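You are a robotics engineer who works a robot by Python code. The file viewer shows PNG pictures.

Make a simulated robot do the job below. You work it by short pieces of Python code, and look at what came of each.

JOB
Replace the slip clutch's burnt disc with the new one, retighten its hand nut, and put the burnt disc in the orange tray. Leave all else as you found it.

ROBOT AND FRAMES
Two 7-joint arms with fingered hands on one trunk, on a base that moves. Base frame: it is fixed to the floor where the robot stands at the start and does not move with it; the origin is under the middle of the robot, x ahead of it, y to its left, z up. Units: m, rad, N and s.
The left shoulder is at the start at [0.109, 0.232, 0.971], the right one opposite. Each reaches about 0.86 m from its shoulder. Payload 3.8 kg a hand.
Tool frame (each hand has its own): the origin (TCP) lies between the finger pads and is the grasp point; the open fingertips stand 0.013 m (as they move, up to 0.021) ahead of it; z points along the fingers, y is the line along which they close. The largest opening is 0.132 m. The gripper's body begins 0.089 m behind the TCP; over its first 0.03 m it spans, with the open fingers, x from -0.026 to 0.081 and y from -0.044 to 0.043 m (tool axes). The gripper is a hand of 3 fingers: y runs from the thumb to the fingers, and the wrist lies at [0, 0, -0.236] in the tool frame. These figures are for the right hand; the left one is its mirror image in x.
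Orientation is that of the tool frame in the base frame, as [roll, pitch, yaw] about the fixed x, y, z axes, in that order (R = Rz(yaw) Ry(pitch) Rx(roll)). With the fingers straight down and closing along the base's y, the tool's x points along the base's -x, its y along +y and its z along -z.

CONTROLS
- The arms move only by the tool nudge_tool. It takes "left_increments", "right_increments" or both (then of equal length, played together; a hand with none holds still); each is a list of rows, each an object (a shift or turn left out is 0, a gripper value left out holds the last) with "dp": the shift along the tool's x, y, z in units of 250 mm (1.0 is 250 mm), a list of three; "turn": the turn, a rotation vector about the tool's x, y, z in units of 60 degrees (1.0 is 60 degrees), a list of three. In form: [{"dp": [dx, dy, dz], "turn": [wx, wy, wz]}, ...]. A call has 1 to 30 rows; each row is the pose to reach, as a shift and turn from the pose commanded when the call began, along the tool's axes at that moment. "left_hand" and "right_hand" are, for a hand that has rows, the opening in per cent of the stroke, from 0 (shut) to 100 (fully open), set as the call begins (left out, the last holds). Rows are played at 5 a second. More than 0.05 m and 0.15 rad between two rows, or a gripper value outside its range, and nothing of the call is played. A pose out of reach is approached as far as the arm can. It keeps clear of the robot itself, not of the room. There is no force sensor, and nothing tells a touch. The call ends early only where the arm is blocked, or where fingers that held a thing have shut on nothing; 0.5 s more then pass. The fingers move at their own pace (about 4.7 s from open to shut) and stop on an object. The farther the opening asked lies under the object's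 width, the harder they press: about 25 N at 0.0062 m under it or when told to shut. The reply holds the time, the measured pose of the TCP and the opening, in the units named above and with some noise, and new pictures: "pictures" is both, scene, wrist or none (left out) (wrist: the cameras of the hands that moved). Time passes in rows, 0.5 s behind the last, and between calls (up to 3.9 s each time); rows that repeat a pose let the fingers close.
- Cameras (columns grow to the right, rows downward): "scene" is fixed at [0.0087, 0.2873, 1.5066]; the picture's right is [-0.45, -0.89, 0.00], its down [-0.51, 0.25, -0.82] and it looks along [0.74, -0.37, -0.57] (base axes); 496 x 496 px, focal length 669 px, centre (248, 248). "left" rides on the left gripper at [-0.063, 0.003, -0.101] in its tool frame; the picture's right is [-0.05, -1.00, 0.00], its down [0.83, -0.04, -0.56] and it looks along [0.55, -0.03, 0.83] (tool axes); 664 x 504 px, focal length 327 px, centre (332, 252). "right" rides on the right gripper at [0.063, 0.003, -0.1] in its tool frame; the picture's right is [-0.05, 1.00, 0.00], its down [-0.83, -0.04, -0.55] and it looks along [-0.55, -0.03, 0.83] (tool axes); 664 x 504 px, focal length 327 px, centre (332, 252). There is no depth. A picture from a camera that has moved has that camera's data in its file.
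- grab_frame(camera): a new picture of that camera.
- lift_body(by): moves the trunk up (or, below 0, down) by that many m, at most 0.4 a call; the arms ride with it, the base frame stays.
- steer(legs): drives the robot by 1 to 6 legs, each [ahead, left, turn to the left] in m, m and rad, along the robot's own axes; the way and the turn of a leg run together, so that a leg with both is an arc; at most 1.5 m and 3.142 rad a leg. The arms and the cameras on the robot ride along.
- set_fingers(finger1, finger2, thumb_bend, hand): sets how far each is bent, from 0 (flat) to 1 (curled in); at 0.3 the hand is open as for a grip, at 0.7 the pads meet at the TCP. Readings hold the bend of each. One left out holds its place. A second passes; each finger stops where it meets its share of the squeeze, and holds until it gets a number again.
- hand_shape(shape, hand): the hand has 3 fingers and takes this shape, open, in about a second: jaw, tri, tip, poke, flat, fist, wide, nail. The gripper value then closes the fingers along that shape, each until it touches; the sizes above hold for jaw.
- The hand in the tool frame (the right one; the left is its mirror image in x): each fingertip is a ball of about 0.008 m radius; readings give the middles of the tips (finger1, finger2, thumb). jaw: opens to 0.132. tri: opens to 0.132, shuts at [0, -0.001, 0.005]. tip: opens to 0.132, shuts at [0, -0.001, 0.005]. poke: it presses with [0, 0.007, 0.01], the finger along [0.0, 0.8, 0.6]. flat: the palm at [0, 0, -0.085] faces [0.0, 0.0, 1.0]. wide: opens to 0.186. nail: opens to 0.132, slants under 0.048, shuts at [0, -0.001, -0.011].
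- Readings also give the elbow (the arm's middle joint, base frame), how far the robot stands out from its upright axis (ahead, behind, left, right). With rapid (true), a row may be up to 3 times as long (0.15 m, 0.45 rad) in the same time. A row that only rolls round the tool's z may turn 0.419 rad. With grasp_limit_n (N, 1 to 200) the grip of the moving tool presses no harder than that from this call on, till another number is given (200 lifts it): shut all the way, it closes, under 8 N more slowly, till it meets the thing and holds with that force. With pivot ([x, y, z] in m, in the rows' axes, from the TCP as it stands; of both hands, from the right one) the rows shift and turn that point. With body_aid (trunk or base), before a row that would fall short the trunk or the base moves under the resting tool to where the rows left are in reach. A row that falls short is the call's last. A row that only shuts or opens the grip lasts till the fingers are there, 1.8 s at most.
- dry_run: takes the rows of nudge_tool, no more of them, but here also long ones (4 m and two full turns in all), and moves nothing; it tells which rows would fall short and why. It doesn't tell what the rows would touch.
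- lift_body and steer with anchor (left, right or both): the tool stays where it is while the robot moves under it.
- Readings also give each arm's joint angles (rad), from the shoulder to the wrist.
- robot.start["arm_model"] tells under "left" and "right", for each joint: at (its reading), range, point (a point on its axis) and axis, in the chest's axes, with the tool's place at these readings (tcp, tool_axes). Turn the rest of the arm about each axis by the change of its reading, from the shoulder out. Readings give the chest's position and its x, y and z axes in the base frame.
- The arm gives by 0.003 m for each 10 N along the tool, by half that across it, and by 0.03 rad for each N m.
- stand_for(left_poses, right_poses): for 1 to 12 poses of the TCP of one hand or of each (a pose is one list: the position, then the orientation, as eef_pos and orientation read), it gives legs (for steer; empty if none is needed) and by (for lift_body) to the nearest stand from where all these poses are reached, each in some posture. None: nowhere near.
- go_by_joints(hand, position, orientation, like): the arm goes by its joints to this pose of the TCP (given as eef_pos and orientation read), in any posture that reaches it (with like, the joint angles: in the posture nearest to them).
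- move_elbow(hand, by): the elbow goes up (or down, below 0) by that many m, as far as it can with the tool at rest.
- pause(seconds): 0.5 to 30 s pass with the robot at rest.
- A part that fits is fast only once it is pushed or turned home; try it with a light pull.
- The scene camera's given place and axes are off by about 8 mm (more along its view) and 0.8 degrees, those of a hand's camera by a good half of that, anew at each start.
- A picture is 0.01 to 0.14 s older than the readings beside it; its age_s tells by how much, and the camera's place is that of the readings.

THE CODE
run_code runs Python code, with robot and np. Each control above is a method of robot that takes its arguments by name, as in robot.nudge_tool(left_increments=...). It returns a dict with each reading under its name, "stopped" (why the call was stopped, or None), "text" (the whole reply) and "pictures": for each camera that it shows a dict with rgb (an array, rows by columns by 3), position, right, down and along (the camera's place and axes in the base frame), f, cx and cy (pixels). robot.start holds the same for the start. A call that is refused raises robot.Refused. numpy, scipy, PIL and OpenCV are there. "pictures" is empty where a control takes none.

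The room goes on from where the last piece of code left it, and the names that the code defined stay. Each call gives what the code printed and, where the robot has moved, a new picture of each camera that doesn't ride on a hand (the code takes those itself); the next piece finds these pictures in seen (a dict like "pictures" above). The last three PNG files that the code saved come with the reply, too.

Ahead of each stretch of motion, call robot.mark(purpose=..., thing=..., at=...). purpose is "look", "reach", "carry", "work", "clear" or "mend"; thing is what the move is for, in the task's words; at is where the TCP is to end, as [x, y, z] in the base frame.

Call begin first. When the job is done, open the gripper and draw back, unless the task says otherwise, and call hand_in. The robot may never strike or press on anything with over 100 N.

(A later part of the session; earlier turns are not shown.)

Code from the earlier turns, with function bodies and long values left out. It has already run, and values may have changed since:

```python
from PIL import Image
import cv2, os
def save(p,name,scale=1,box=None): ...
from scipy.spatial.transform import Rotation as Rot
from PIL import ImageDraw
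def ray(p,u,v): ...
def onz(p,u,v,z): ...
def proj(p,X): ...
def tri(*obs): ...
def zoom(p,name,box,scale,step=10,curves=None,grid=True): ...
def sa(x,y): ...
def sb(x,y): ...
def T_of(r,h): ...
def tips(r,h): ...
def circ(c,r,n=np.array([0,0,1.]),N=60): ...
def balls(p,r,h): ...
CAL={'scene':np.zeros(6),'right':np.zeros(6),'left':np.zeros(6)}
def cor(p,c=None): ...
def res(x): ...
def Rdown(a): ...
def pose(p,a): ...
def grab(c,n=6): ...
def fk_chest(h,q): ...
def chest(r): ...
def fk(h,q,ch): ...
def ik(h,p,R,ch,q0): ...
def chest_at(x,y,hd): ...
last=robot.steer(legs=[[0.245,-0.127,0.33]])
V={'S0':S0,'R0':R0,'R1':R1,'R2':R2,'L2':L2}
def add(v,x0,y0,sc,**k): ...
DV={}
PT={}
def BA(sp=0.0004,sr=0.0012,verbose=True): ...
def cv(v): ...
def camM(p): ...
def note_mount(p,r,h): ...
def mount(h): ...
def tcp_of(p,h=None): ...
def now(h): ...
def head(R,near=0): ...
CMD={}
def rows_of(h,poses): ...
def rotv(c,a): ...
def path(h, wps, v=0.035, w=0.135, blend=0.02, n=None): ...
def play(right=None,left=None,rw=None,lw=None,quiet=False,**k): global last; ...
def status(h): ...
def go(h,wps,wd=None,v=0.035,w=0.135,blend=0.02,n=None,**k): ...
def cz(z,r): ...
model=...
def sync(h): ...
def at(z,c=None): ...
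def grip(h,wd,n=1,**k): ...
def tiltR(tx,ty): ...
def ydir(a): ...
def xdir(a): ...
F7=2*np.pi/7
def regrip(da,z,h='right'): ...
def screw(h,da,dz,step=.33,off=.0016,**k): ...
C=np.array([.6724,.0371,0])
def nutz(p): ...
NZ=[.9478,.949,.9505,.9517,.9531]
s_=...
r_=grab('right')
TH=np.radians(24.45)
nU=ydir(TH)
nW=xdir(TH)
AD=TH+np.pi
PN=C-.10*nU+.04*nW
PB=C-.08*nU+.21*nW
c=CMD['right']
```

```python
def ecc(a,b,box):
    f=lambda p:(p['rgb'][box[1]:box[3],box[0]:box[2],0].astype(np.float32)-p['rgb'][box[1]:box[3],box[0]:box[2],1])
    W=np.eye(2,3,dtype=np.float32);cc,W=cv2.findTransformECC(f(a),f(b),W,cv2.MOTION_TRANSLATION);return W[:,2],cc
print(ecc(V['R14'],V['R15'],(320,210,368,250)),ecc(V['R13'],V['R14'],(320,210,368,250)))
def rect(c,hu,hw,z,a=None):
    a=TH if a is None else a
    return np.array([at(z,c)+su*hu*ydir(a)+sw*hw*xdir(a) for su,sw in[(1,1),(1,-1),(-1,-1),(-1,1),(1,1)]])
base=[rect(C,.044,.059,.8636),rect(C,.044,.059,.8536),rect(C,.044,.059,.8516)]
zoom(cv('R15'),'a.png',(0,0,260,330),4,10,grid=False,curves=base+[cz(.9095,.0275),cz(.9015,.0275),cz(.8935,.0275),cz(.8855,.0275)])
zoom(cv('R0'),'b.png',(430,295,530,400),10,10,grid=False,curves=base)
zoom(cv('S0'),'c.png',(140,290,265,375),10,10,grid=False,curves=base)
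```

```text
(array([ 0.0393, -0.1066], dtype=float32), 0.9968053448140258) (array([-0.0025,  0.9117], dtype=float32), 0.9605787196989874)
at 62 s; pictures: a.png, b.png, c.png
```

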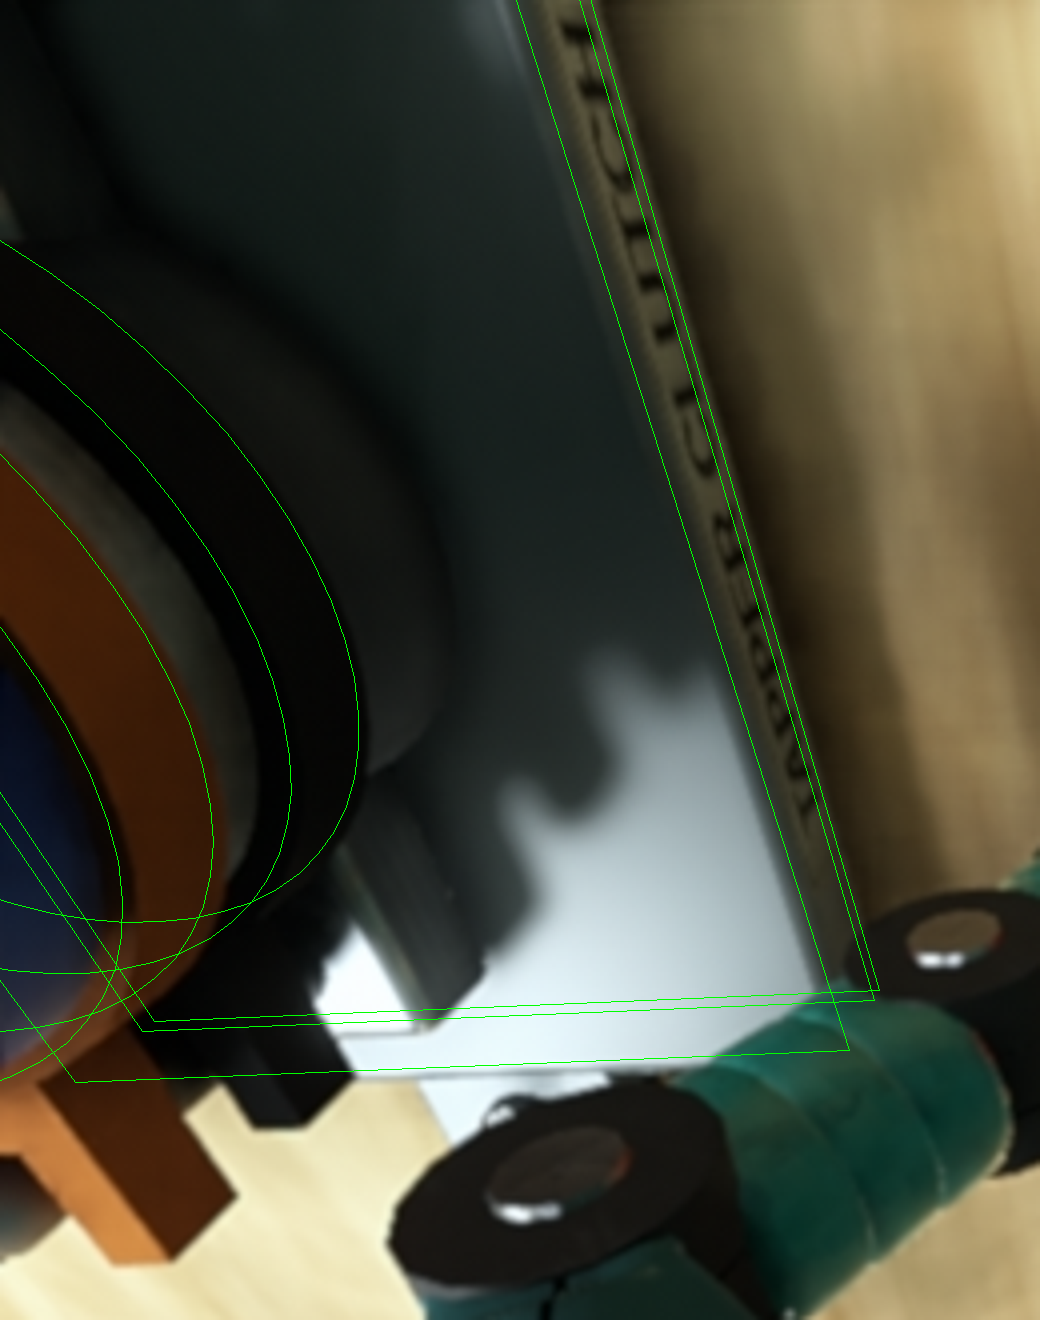

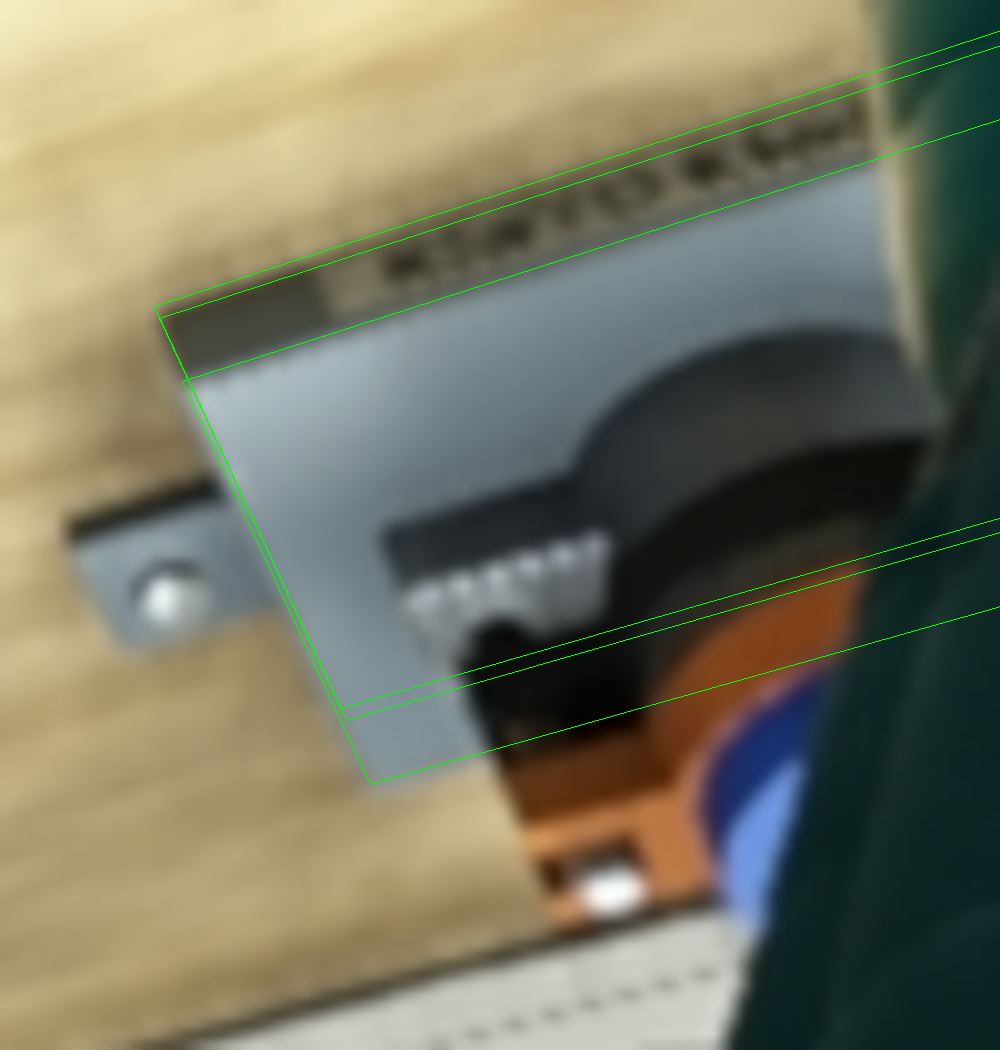

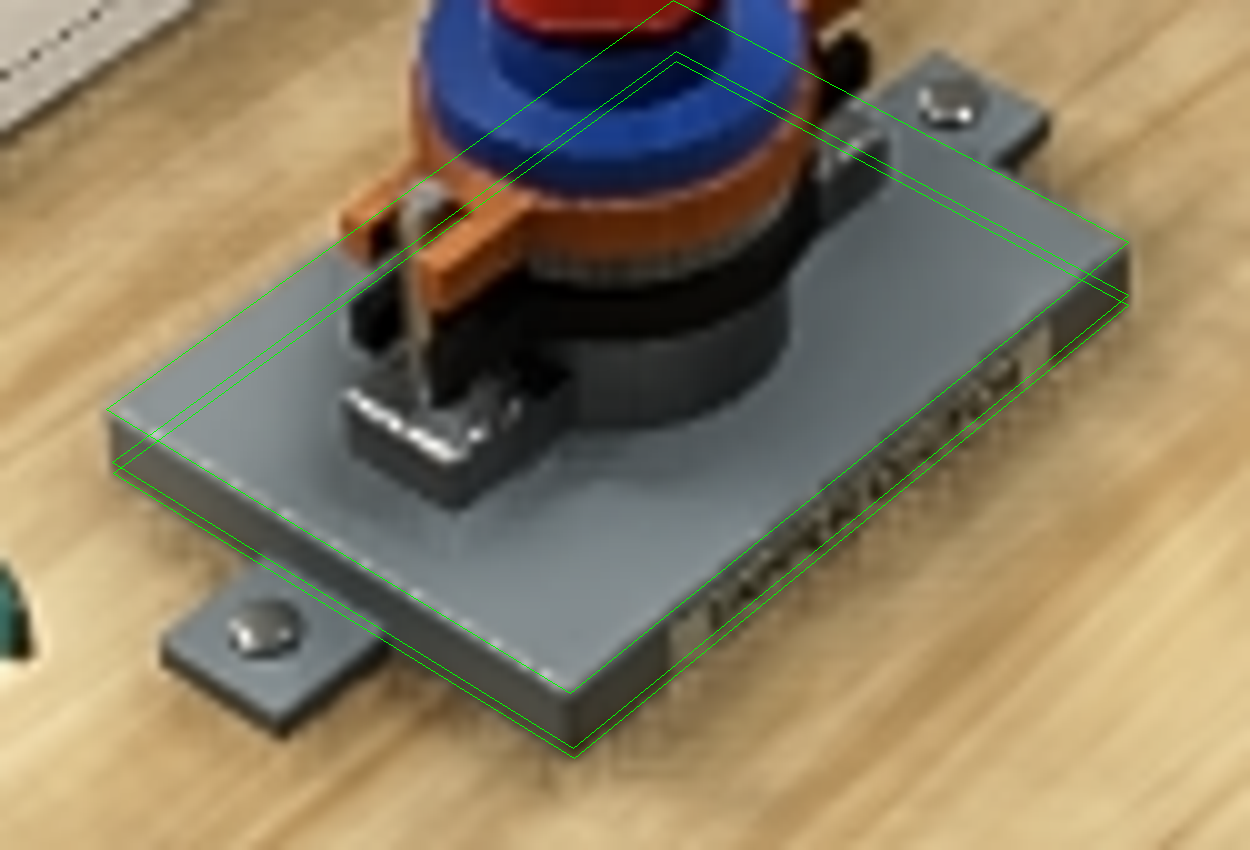

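```python
ZT=.8516
go('right',[(at(.870,PN),AD)],v=.007)
V['R16']=grab('right');print(ecc(V['R15'],V['R16'],(320,210,368,250)),last['right_eef_pos'])
robot.mark(purpose='clear',thing='hand nut',at=list(at(.9,PN)))
grip('right',.05,n=1)
V['R17']=grab('right');print(ecc(V['R16'],V['R17'],(320,210,368,250)))
robot.mark(purpose='reach',thing='blue pressure plate',at=list(at(.9215)))
go('right',[(at(.985,PN),AD),(at(.985),AD),(at(.965),AD)],wd=.068,blend=.025)
V['R18']=grab('right');V['S18']=grab('scene')
save(V['R17'],'a.png',1.5);zoom(cv('R18'),'b.png',(220,0,620,330),3.6,10,grid=False)
```

```text
right t=63.1 p=[0.5646 0.0299 0.8713] err(mm)=[-0.2 -2.2  1.3] a=3.5721 da=0.0038 tilt=[-0.0063  0.0019] w=0.0331 q=[ 2.03  0.66 -1.49  2.13  1.62 -1.35 -1.34]
   tips=[[0.0125, 0.0247, 0.0047], [-0.0119, 0.023, 0.005], [-0.0009, -0.0241, 0.0038]]
(array([-0.0055, -0.005 ], dtype=float32), 0.999958279914665) [0.5642, 0.0324, 0.8696]
right t=64.4 p=[0.5646 0.03   0.8716] err(mm)=[-0.2 -2.1  1.6] a=3.5724 da=0.0040 tilt=[-0.0059  0.0021] w=0.0493 q=[ 2.03  0.66 -1.49  2.13  1.62 -1.35 -1.34]
   tips=[[0.0126, 0.0331, 0.0064], [-0.0124, 0.0328, 0.0048], [0.0004, -0.0335, 0.0039]]
(array([-0.5462, -2.9268], dtype=float32), 0.9908613667836688)
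right t=66.5 p=[0.6714 0.0357 0.9645] err(mm)=[-1.  -1.4 -0.5] a=3.5735 da=0.0051 tilt=[-0.0068  0.0007] w=0.0671 q=[ 2.1   0.82 -1.36  1.84  1.82 -1.52 -1.75]
   tips=[[0.0121, 0.0423, 0.0062], [-0.0118, 0.0412, 0.0051], [-0.0007, -0.0431, 0.0041]]
at 67 s; pictures: scene, a.png, b.png
```

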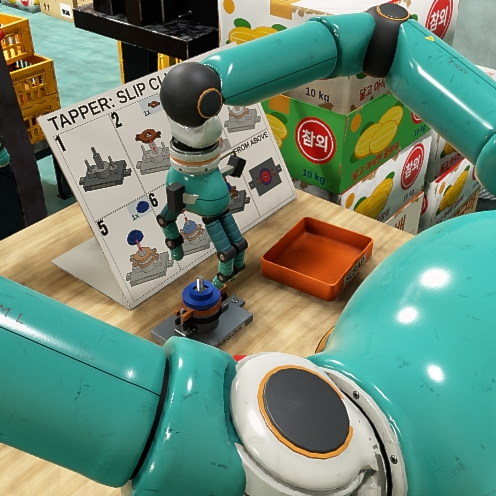

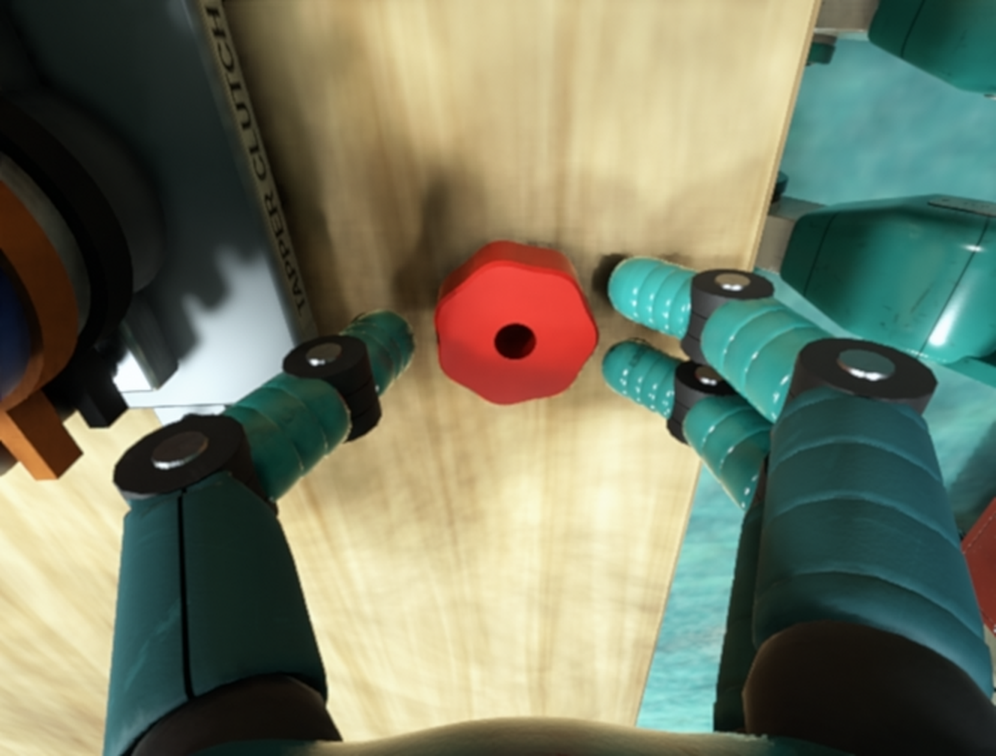

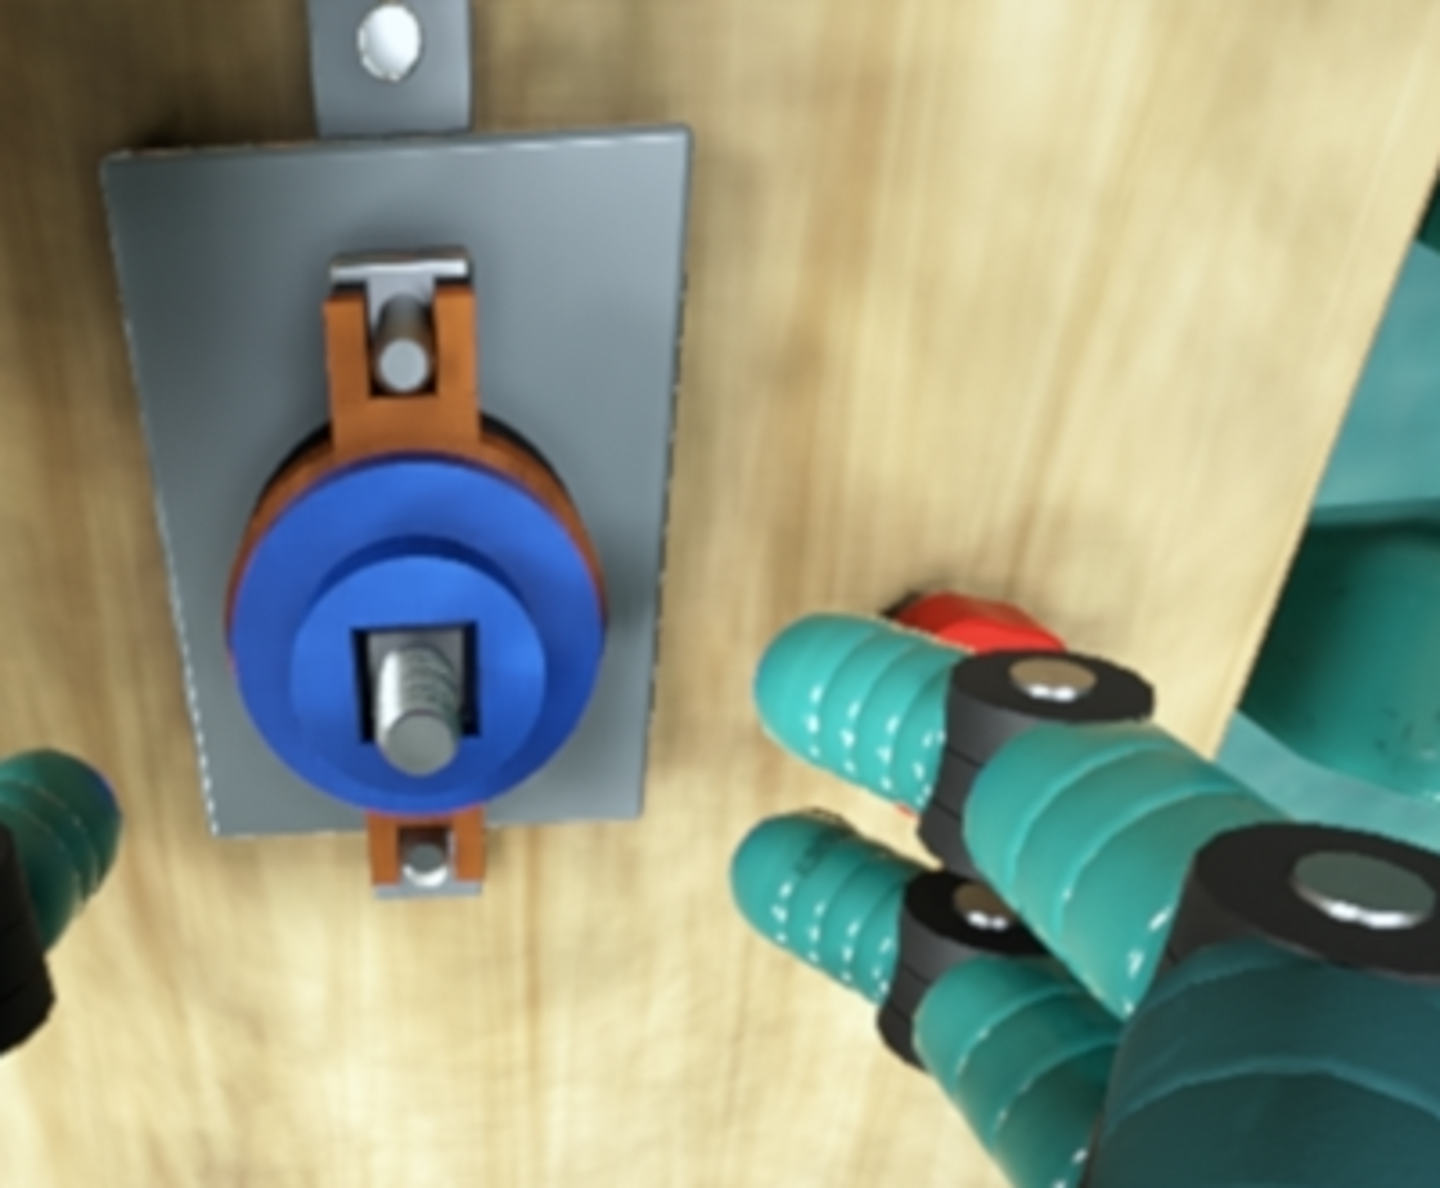

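```python
add('R18',220,0,3.6,BR=(101,164),FR=(691,132),BL=(212,835),FL=(642,817),boltR=(390,42),pinR=(404,365),pinL=(426,861))
BA(sp=.0008,sr=.003,verbose=False)
print(CAL,{k:PT[k] for k in['FL','FR','BL','BR','pinL','pinR','hole','boltL']},DV['R18'])
from scipy import ndimage as ndi
def ortho(p,c,z,half=.05,res=.0002,a=None,hw=None):
    # top view: picture up = +u (away), picture left = +w
    a=TH if a is None else a;hw=hw or half
    su=np.arange(half-res/2,-half,-res);sw=np.arange(hw-res/2,-hw,-res)
    X=at(z,c)+su[:,None,None]*ydir(a)+sw[None,:,None]*xdir(a)
    uv=proj(p,X.reshape(-1,3)).reshape(len(su),len(sw),2).astype(np.float32)-.5
    return cv2.remap(p['rgb'],uv[...,0],uv[...,1],cv2.INTER_CUBIC)
def woodhp(im):
    f=im.astype(float);m=(f[...,0]>f[...,2]+25)&(f[...,0]>=f[...,1]-3)&(f[...,1]>.72*f[...,0])&(f[...,0]>70)
    m=ndi.binary_erosion(m,iterations=8);g=np.log(f[...,2]+10)
    return ndi.gaussian_filter(g,1)-ndi.gaussian_filter(g,5),m
def sweep(p,q,c=None):
    zs=np.arange(.845,.858,.0005);sc=[]
    for z in zs:
        a,m=woodhp(ortho(p,C if c is None else c,z,.18,.0006));b,n=woodhp(ortho(q,C if c is None else c,z,.18,.0006));k=m&n
        sc.append(np.corrcoef(a[k],b[k])[0,1])
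    return zs[np.argmax(sc)].round(4),np.max(sc).round(2),k.sum()
for a,b in[('R7','R9'),('R7','R8'),('R18','R4'),('R18','R9'),('R13','R7'),('R18','R3'),('R18','L2')]: print(a,b,sweep(cv(a),cv(b)))
def tcp_true(v):
    # tool pose that goes with the vision-corrected camera pose
    p=V[v];q=cv(v);t0,R0_=tcp_of(p);m=cor(p);M0=camM(m);M1=camM(q);D=M1@M0.T
    return q['position']+D@(t0-m['position']),D@R0_
print(tcp_true('R18'))
def osave(name,ims,sc=1):
    im=Image.fromarray(np.hstack(ims));d=ImageDraw.Draw(im);x=0
    for i in ims:
        h,w=i.shape[:2];d.line([(x+w/2,0),(x+w/2,h)],fill=(0,255,0));d.line([(x,h/2),(x+w,h/2)],fill=(0,255,0));x+=w
    im.save(name)
osave('a.png',[ortho(cv('R18'),C,.9245,.03,.0001),ortho(cv('R18'),C,.9165,.03,.0001)])
osave('b.png',[ortho(cv('R18'),C,.9095,.035,.0001,hw=.05)])
```

```text
{'scene': array([-0.0073,  0.0149, -0.0009, -0.0092, -0.0033, -0.005 ]), 'right': array([-0.0023,  0.0047, -0.006 , -0.0051, -0.0051, -0.0009]), 'left': array([ 0.0012,  0.0039,  0.0054,  0.0005, -0.0042, -0.001 ])} {'FL': array([0.6076, 0.0729, 0.8639]), 'FR': array([ 0.6566, -0.0345,  0.8638]), 'BL': array([0.6876, 0.1092, 0.8639]), 'BR': array([0.7372, 0.0017, 0.8641]), 'pinL': array([0.6569, 0.071 , 0.9122]), 'pinR': array([0.6875, 0.0036, 0.9122]), 'hole': array([0.6723, 0.0373, 0.9482]), 'boltL': array([0.6426, 0.1031, 0.8589])} [-0.0004  0.0002 -0.0014 -0.0008 -0.0003 -0.0001]
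R7 R9 (np.float64(0.8505), np.float64(0.72), np.int64(45373))
R7 R8 (np.float64(0.8505), np.float64(0.51), np.int64(32798))
R18 R4 (np.float64(0.851), np.float64(0.62), np.int64(62738))
R18 R9 (np.float64(0.851), np.float64(0.74), np.int64(63476))
R13 R7 (np.float64(0.852), np.float64(0.66), np.int64(35609))
R18 R3 (np.float64(0.8495), np.float64(0.71), np.int64(39086))
R18 L2 (np.float64(0.851), np.float64(0.78), np.int64(83719))
(array([0.672 , 0.0354, 0.9658]), array([[ 0.4185, -0.9082, -0.0067],
       [-0.9082, -0.4185,  0.0016],
       [-0.0043,  0.0055, -1.    ]]))
at 67 s; pictures: a.png, b.png
```

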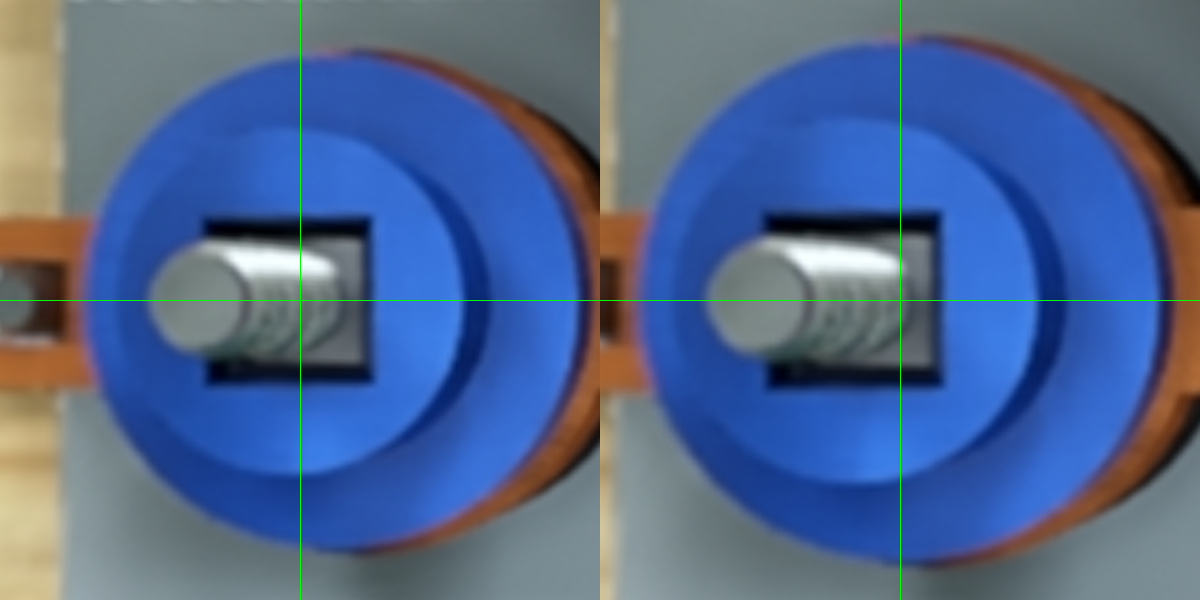

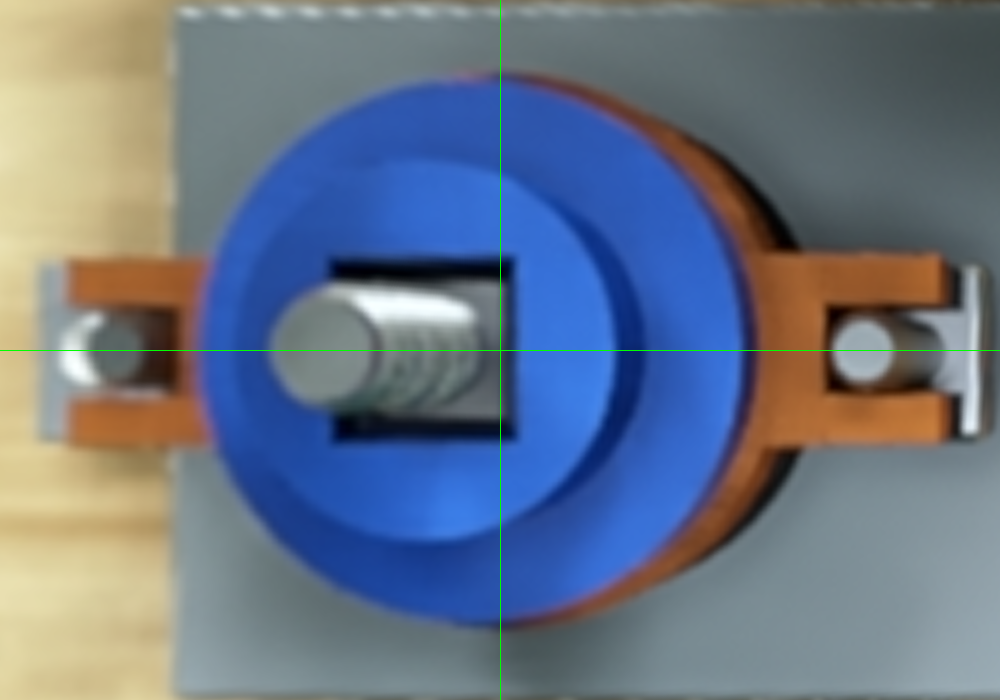

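```python
ZT=.851;C=np.array([.6722,.0373,0])
def rebias(h,dp,tilt=(0,0),da=0):
    c=CMD[h];CMD[h]=dict(p=c['p']+np.array(dp),a=c['a']+da,R=tiltR(*tilt)@Rot.from_euler('z',da).as_matrix()@c['R'])
rebias('right',[-.0005,-.0016,.0009],(-.005,.0015),.003)
robot.mark(purpose='reach',thing='blue pressure plate',at=list(at(.9295)))
go('right',[(at(.9295)-.001*ydir(AD),AD)],wd=.05,v=.014)
V['R19']=grab('right');V['S19']=grab('scene');V['L19']=grab('left');print(last['right_eef_pos'])
bm=[cz(.9265,.017),cz(.9165,.017),cz(.9165,.026)]
zoom(cv('R19'),'a.png',(200,0,500,330),3.6,10,grid=False)
zoom(cv('S19'),'b.png',(160,245,245,345),9,10,grid=False,curves=balls(cv('S19'),last,'right'))
zoom(cv('L19'),'c.png',(500,120,664,240),7,10,grid=False,curves=balls(cv('L19'),last,'right'))
```

```text
right t=67.9 p=[0.6737 0.038  0.9296] err(mm)=[0.5 0.3 0.1] a=3.5631 da=-0.0052 tilt=[0.0049 0.004 ] w=0.0501 q=[ 2.06  0.79 -1.41  1.86  1.75 -1.46 -1.73]
   tips=[[0.0121, 0.0327, 0.0045], [-0.0118, 0.0338, 0.0048], [0.0, -0.0341, 0.0044]]
[0.6743, 0.0389, 0.9293]
at 68 s; pictures: scene, a.png, b.png, c.png
```

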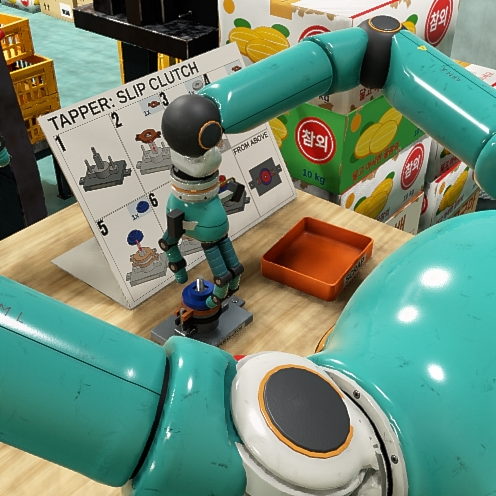

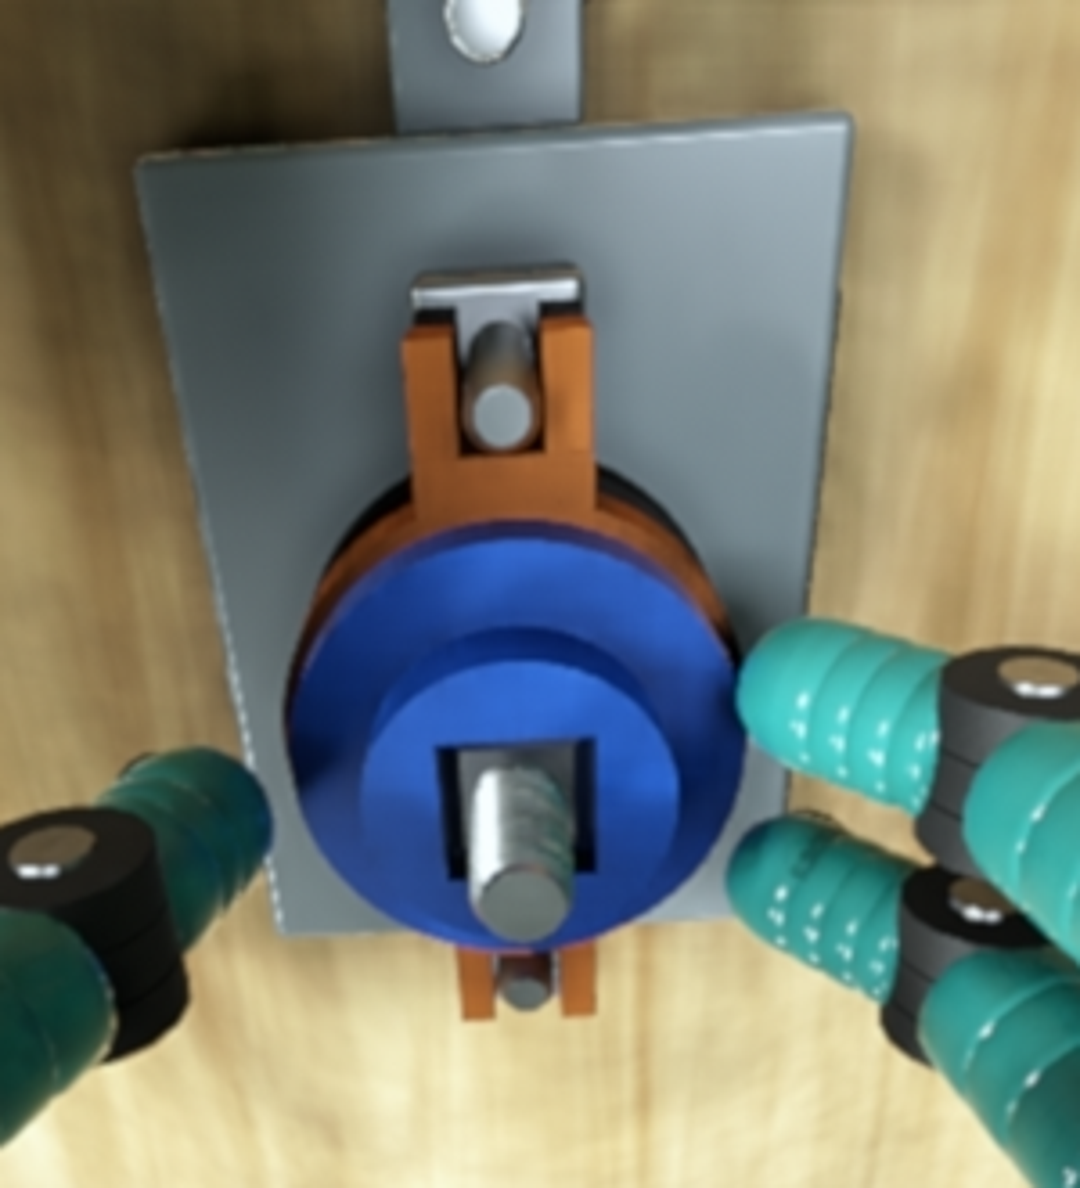

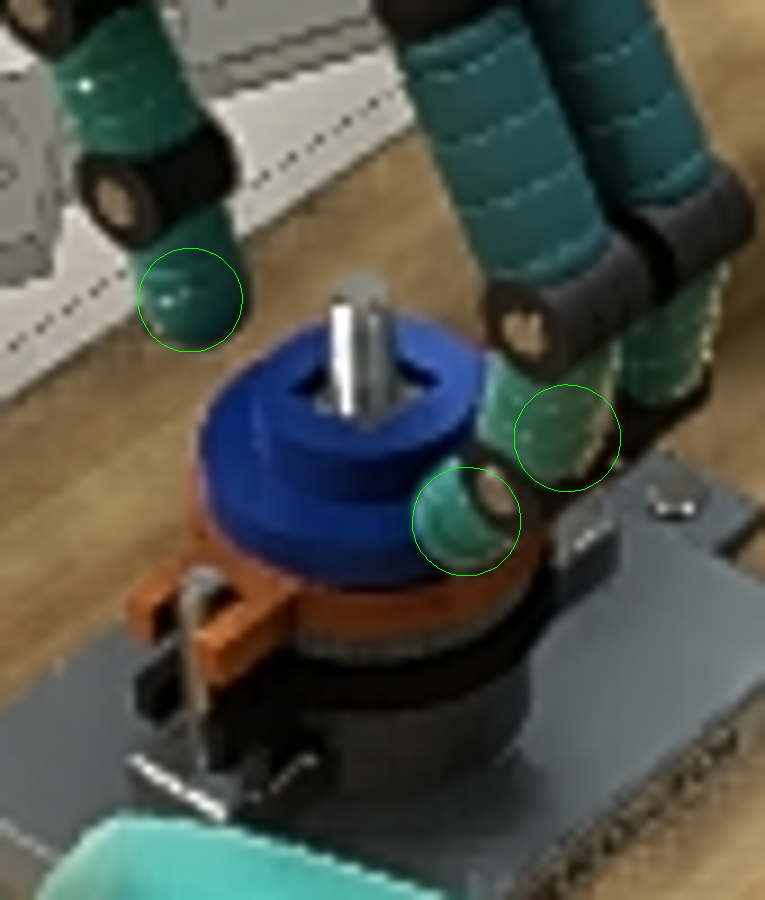

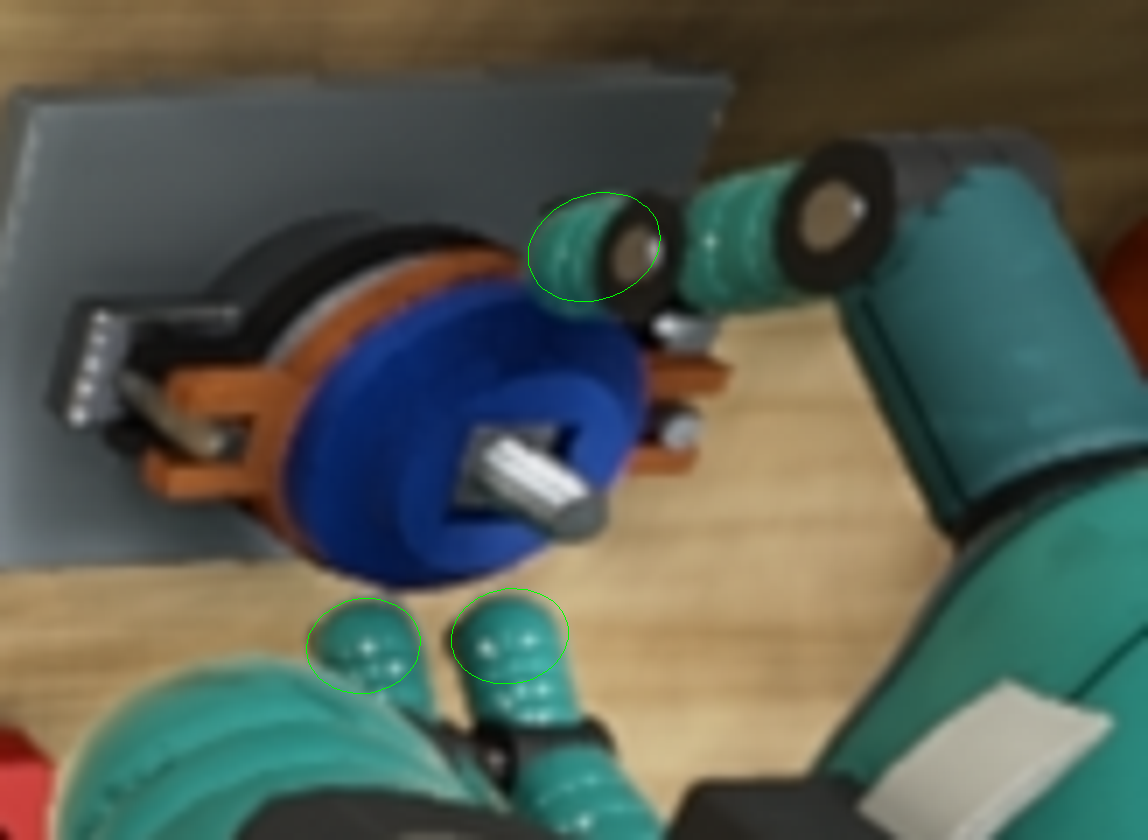

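```python
add('R19',200,0,3.6,BR=(136,166),FR=(854,121),BL=(276,934),pinR=(502,416),pinL=(525,990),stud=(521,904))
add('R18',220,0,3.6,stud=(418,742));add('S13',160,215,9,stud=(362,559));add('L13',500,130,8,stud=(668,516),pinL=(266,429),pinR=(778,411),BL=(40,42),boltR=(780,280))
grip('right',0.0,grasp_limit_n=15)
V['R20']=grab('right')
robot.mark(purpose='carry',thing='blue pressure plate to the bench',at=list(at(.871,PB)))
c=CMD['right']
go('right',[(at(.985,c['p']),AD)],v=.014)
V['R21']=grab('right');V['S21']=grab('scene')
zoom(cv('R20'),'a.png',(200,0,500,330),3,10,grid=False)
zoom(cv('R21'),'b.png',(200,0,500,330),3,10,grid=False)
zoom(cv('S21'),'c.png',(160,225,245,345),7,10,grid=False)
```

```text
right t=69.5 p=[0.6736 0.0381 0.9295] err(mm)=[0.5 0.4 0. ] a=3.5631 da=-0.0053 tilt=[0.0048 0.0036] w=0.0337 q=[ 2.06  0.79 -1.41  1.86  1.75 -1.46 -1.73]
   tips=[[0.0117, 0.0278, 0.0054], [-0.0115, 0.0266, 0.006], [0.0001, -0.0221, 0.0035]]
right t=71.2 p=[0.6742 0.0383 0.9842] err(mm)=[ 1.1  0.6 -0.8] a=3.5615 da=-0.0068 tilt=[0.0067 0.003 ] w=0.0326 q=[ 2.15  0.82 -1.36  1.83  1.85 -1.54 -1.75]
   tips=[[0.0117, 0.0271, 0.0058], [-0.0115, 0.0266, 0.006], [0.0001, -0.0221, 0.0035]]
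at 71 s; pictures: scene, a.png, b.png, c.png
```

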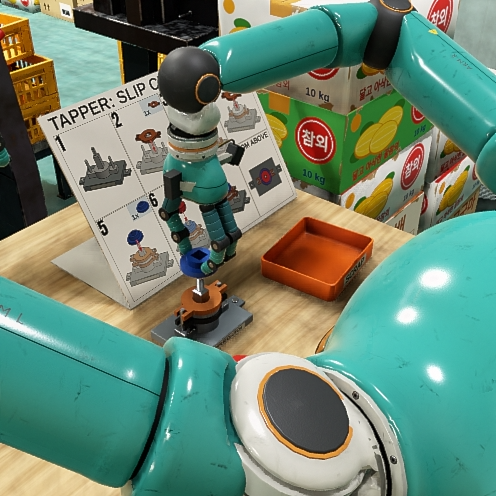

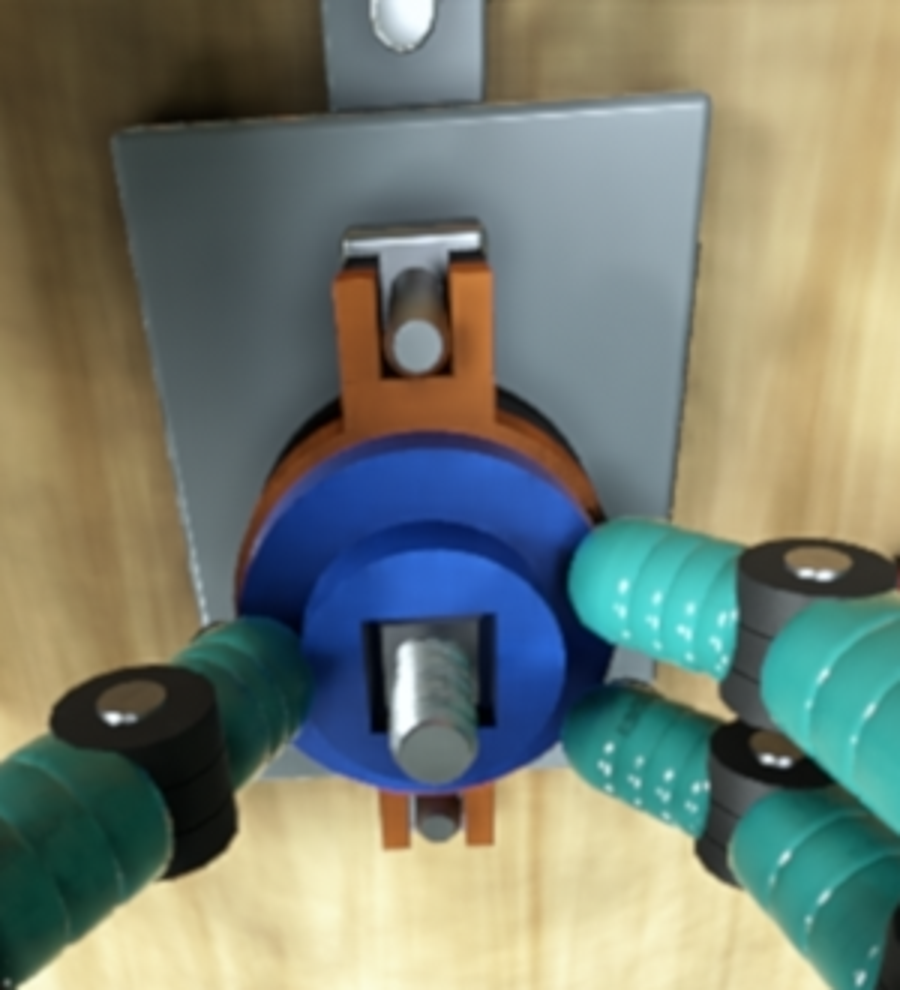

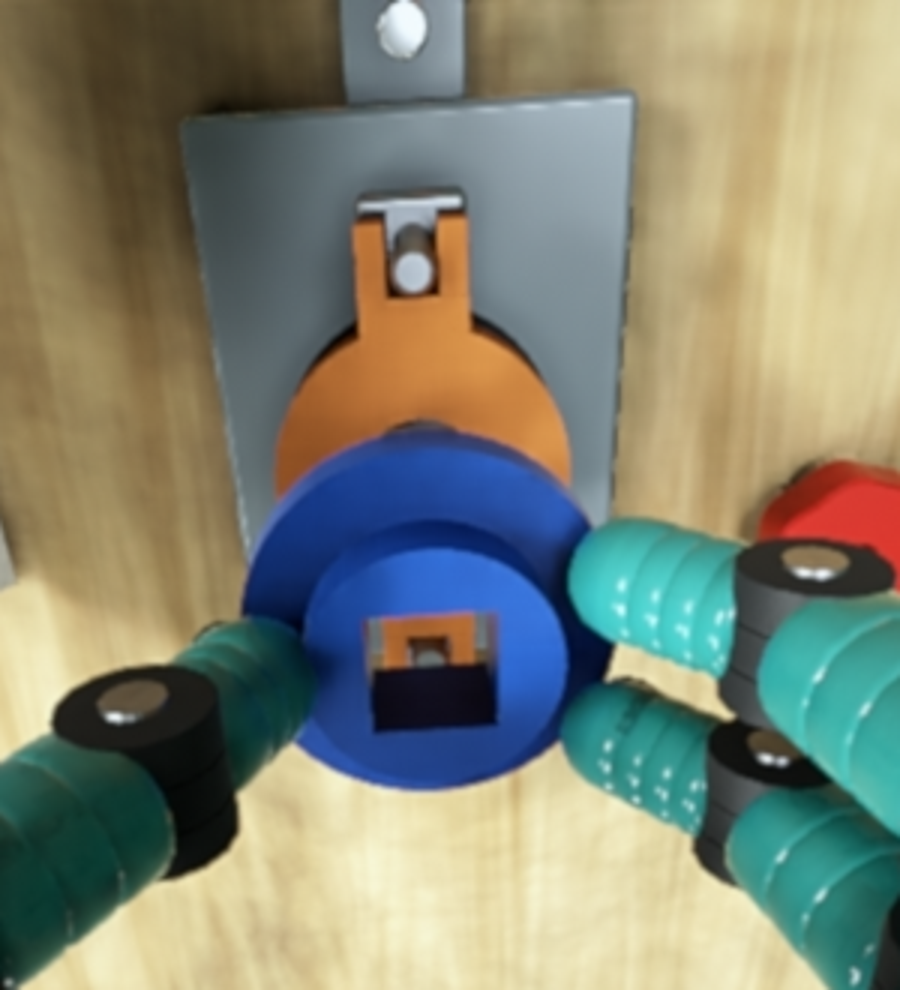

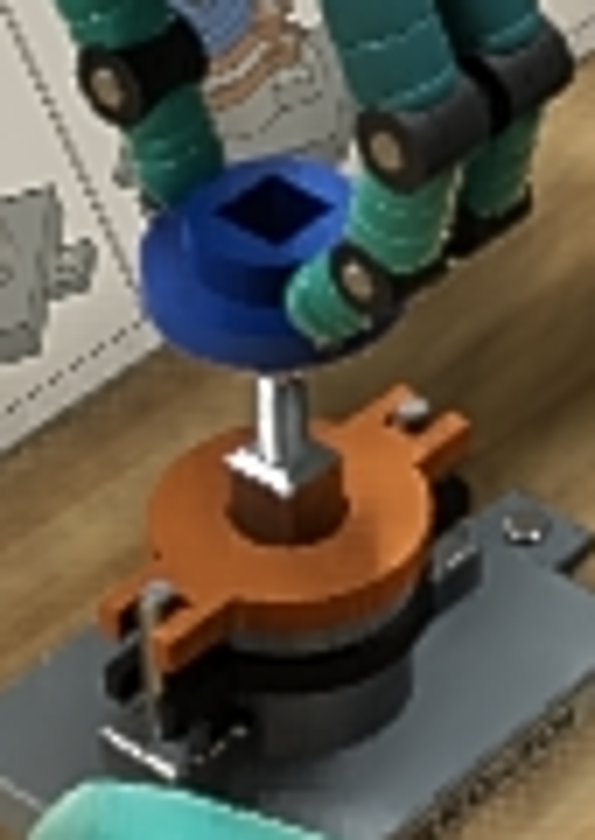

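```python
add('R21',200,0,3,BR=(179,125),FR=(637,97),boltR=(401,29),pinR=(413,272))
go('right',[(at(.98,C-.02*nU+.06*nW),AD),(at(.90,PB),AD),(at(.876,PB),AD)],v=.028,blend=.025,quiet=True)
V['R22']=grab('right',3)
go('right',[(at(.8695,PB),AD)],v=.006)
V['R23']=grab('right');print(last['right_eef_pos'])
zoom(cv('R22'),'a.png',(200,100,500,330),3,10,grid=False)
zoom(cv('R23'),'b.png',(200,100,500,330),3,10,grid=False)
```

```text
right t=74.5 p=[0.5136 0.197  0.8714] err(mm)=[0.9 1.8 1.9] a=3.5649 da=-0.0034 tilt=[0.0024 0.0039] w=0.0326 q=[ 2.15  0.15 -1.48  1.52  1.71 -1.36 -1.43]
   tips=[[0.0117, 0.0271, 0.0058], [-0.0115, 0.0266, 0.006], [0.0001, -0.0221, 0.0035]]
[0.5147, 0.1985, 0.8711]
at 75 s; pictures: scene, a.png, b.png
```

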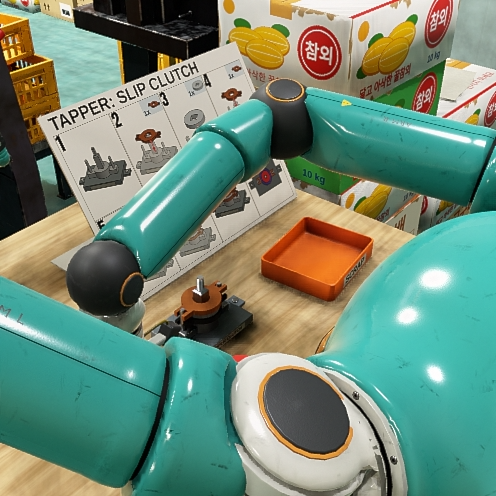

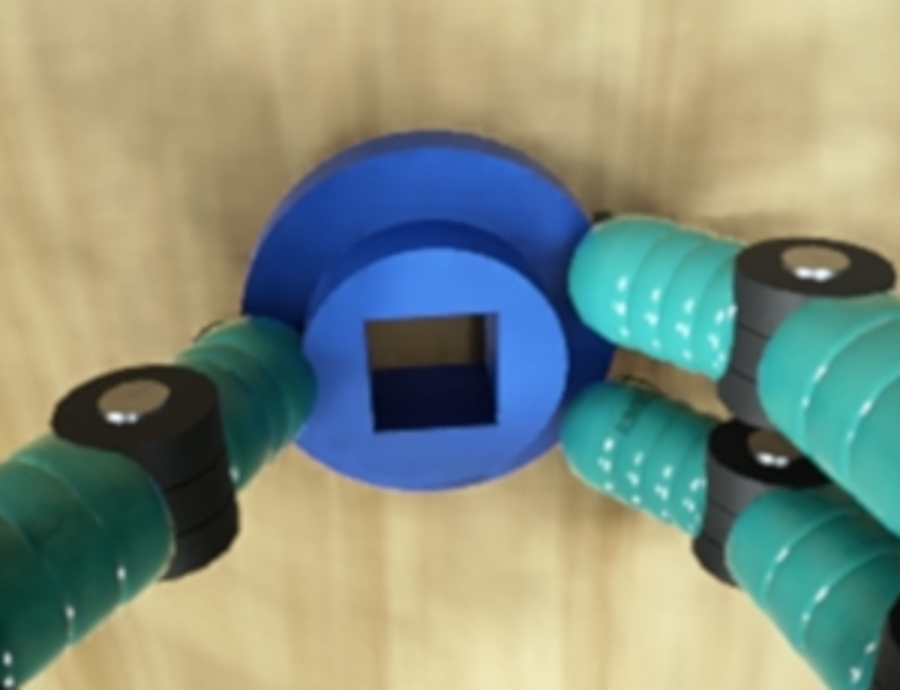

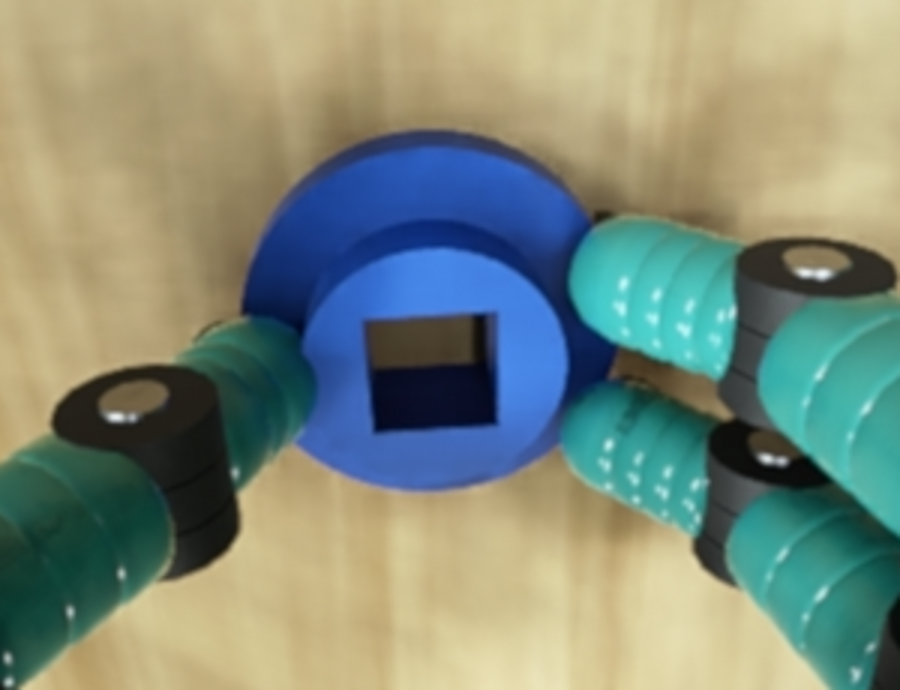

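```python
robot.mark(purpose='clear',thing='blue pressure plate',at=list(at(.9,PB)))
grip('right',.05,n=1)
V['R24']=grab('right');print(last['right_eef_pos'])
robot.mark(purpose='reach',thing='upper friction disc',at=list(at(.911)))
go('right',[(at(.975,PB),AD),(at(.975)-.0005*ydir(AD),AD),(at(.935)-.0005*ydir(AD),AD)],wd=.07,blend=.03)
V['R25']=grab('right');V['L25']=grab('left');V['S25']=grab('scene')
zoom(cv('R24'),'a.png',(200,100,500,330),3,10,grid=False)
zoom(cv('R25'),'b.png',(200,0,500,330),3.6,10,grid=False)
save(V['L25'],'c.png',2)
```

```text
right t=75.5 p=[0.5138 0.1967 0.8693] err(mm)=[ 1.2  1.6 -0.2] a=3.5646 da=-0.0037 tilt=[0.0065 0.003 ] w=0.0503 q=[ 2.15  0.15 -1.48  1.52  1.71 -1.36 -1.42]
   tips=[[0.0117, 0.0339, 0.0045], [-0.0118, 0.0332, 0.0049], [-0.0005, -0.0353, 0.0037]]
[0.514, 0.197, 0.8686]
right t=78.3 p=[0.6735 0.0383 0.9343] err(mm)=[ 0.9  0.8 -0.7] a=3.5644 da=-0.0039 tilt=[0.0052 0.0033] w=0.0694 q=[ 2.06  0.79 -1.4   1.86  1.76 -1.48 -1.73]
   tips=[[0.0115, 0.0435, 0.0053], [-0.0121, 0.0436, 0.0047], [0.0002, -0.0445, 0.0037]]
at 78 s; pictures: scene, a.png, b.png, c.png
```

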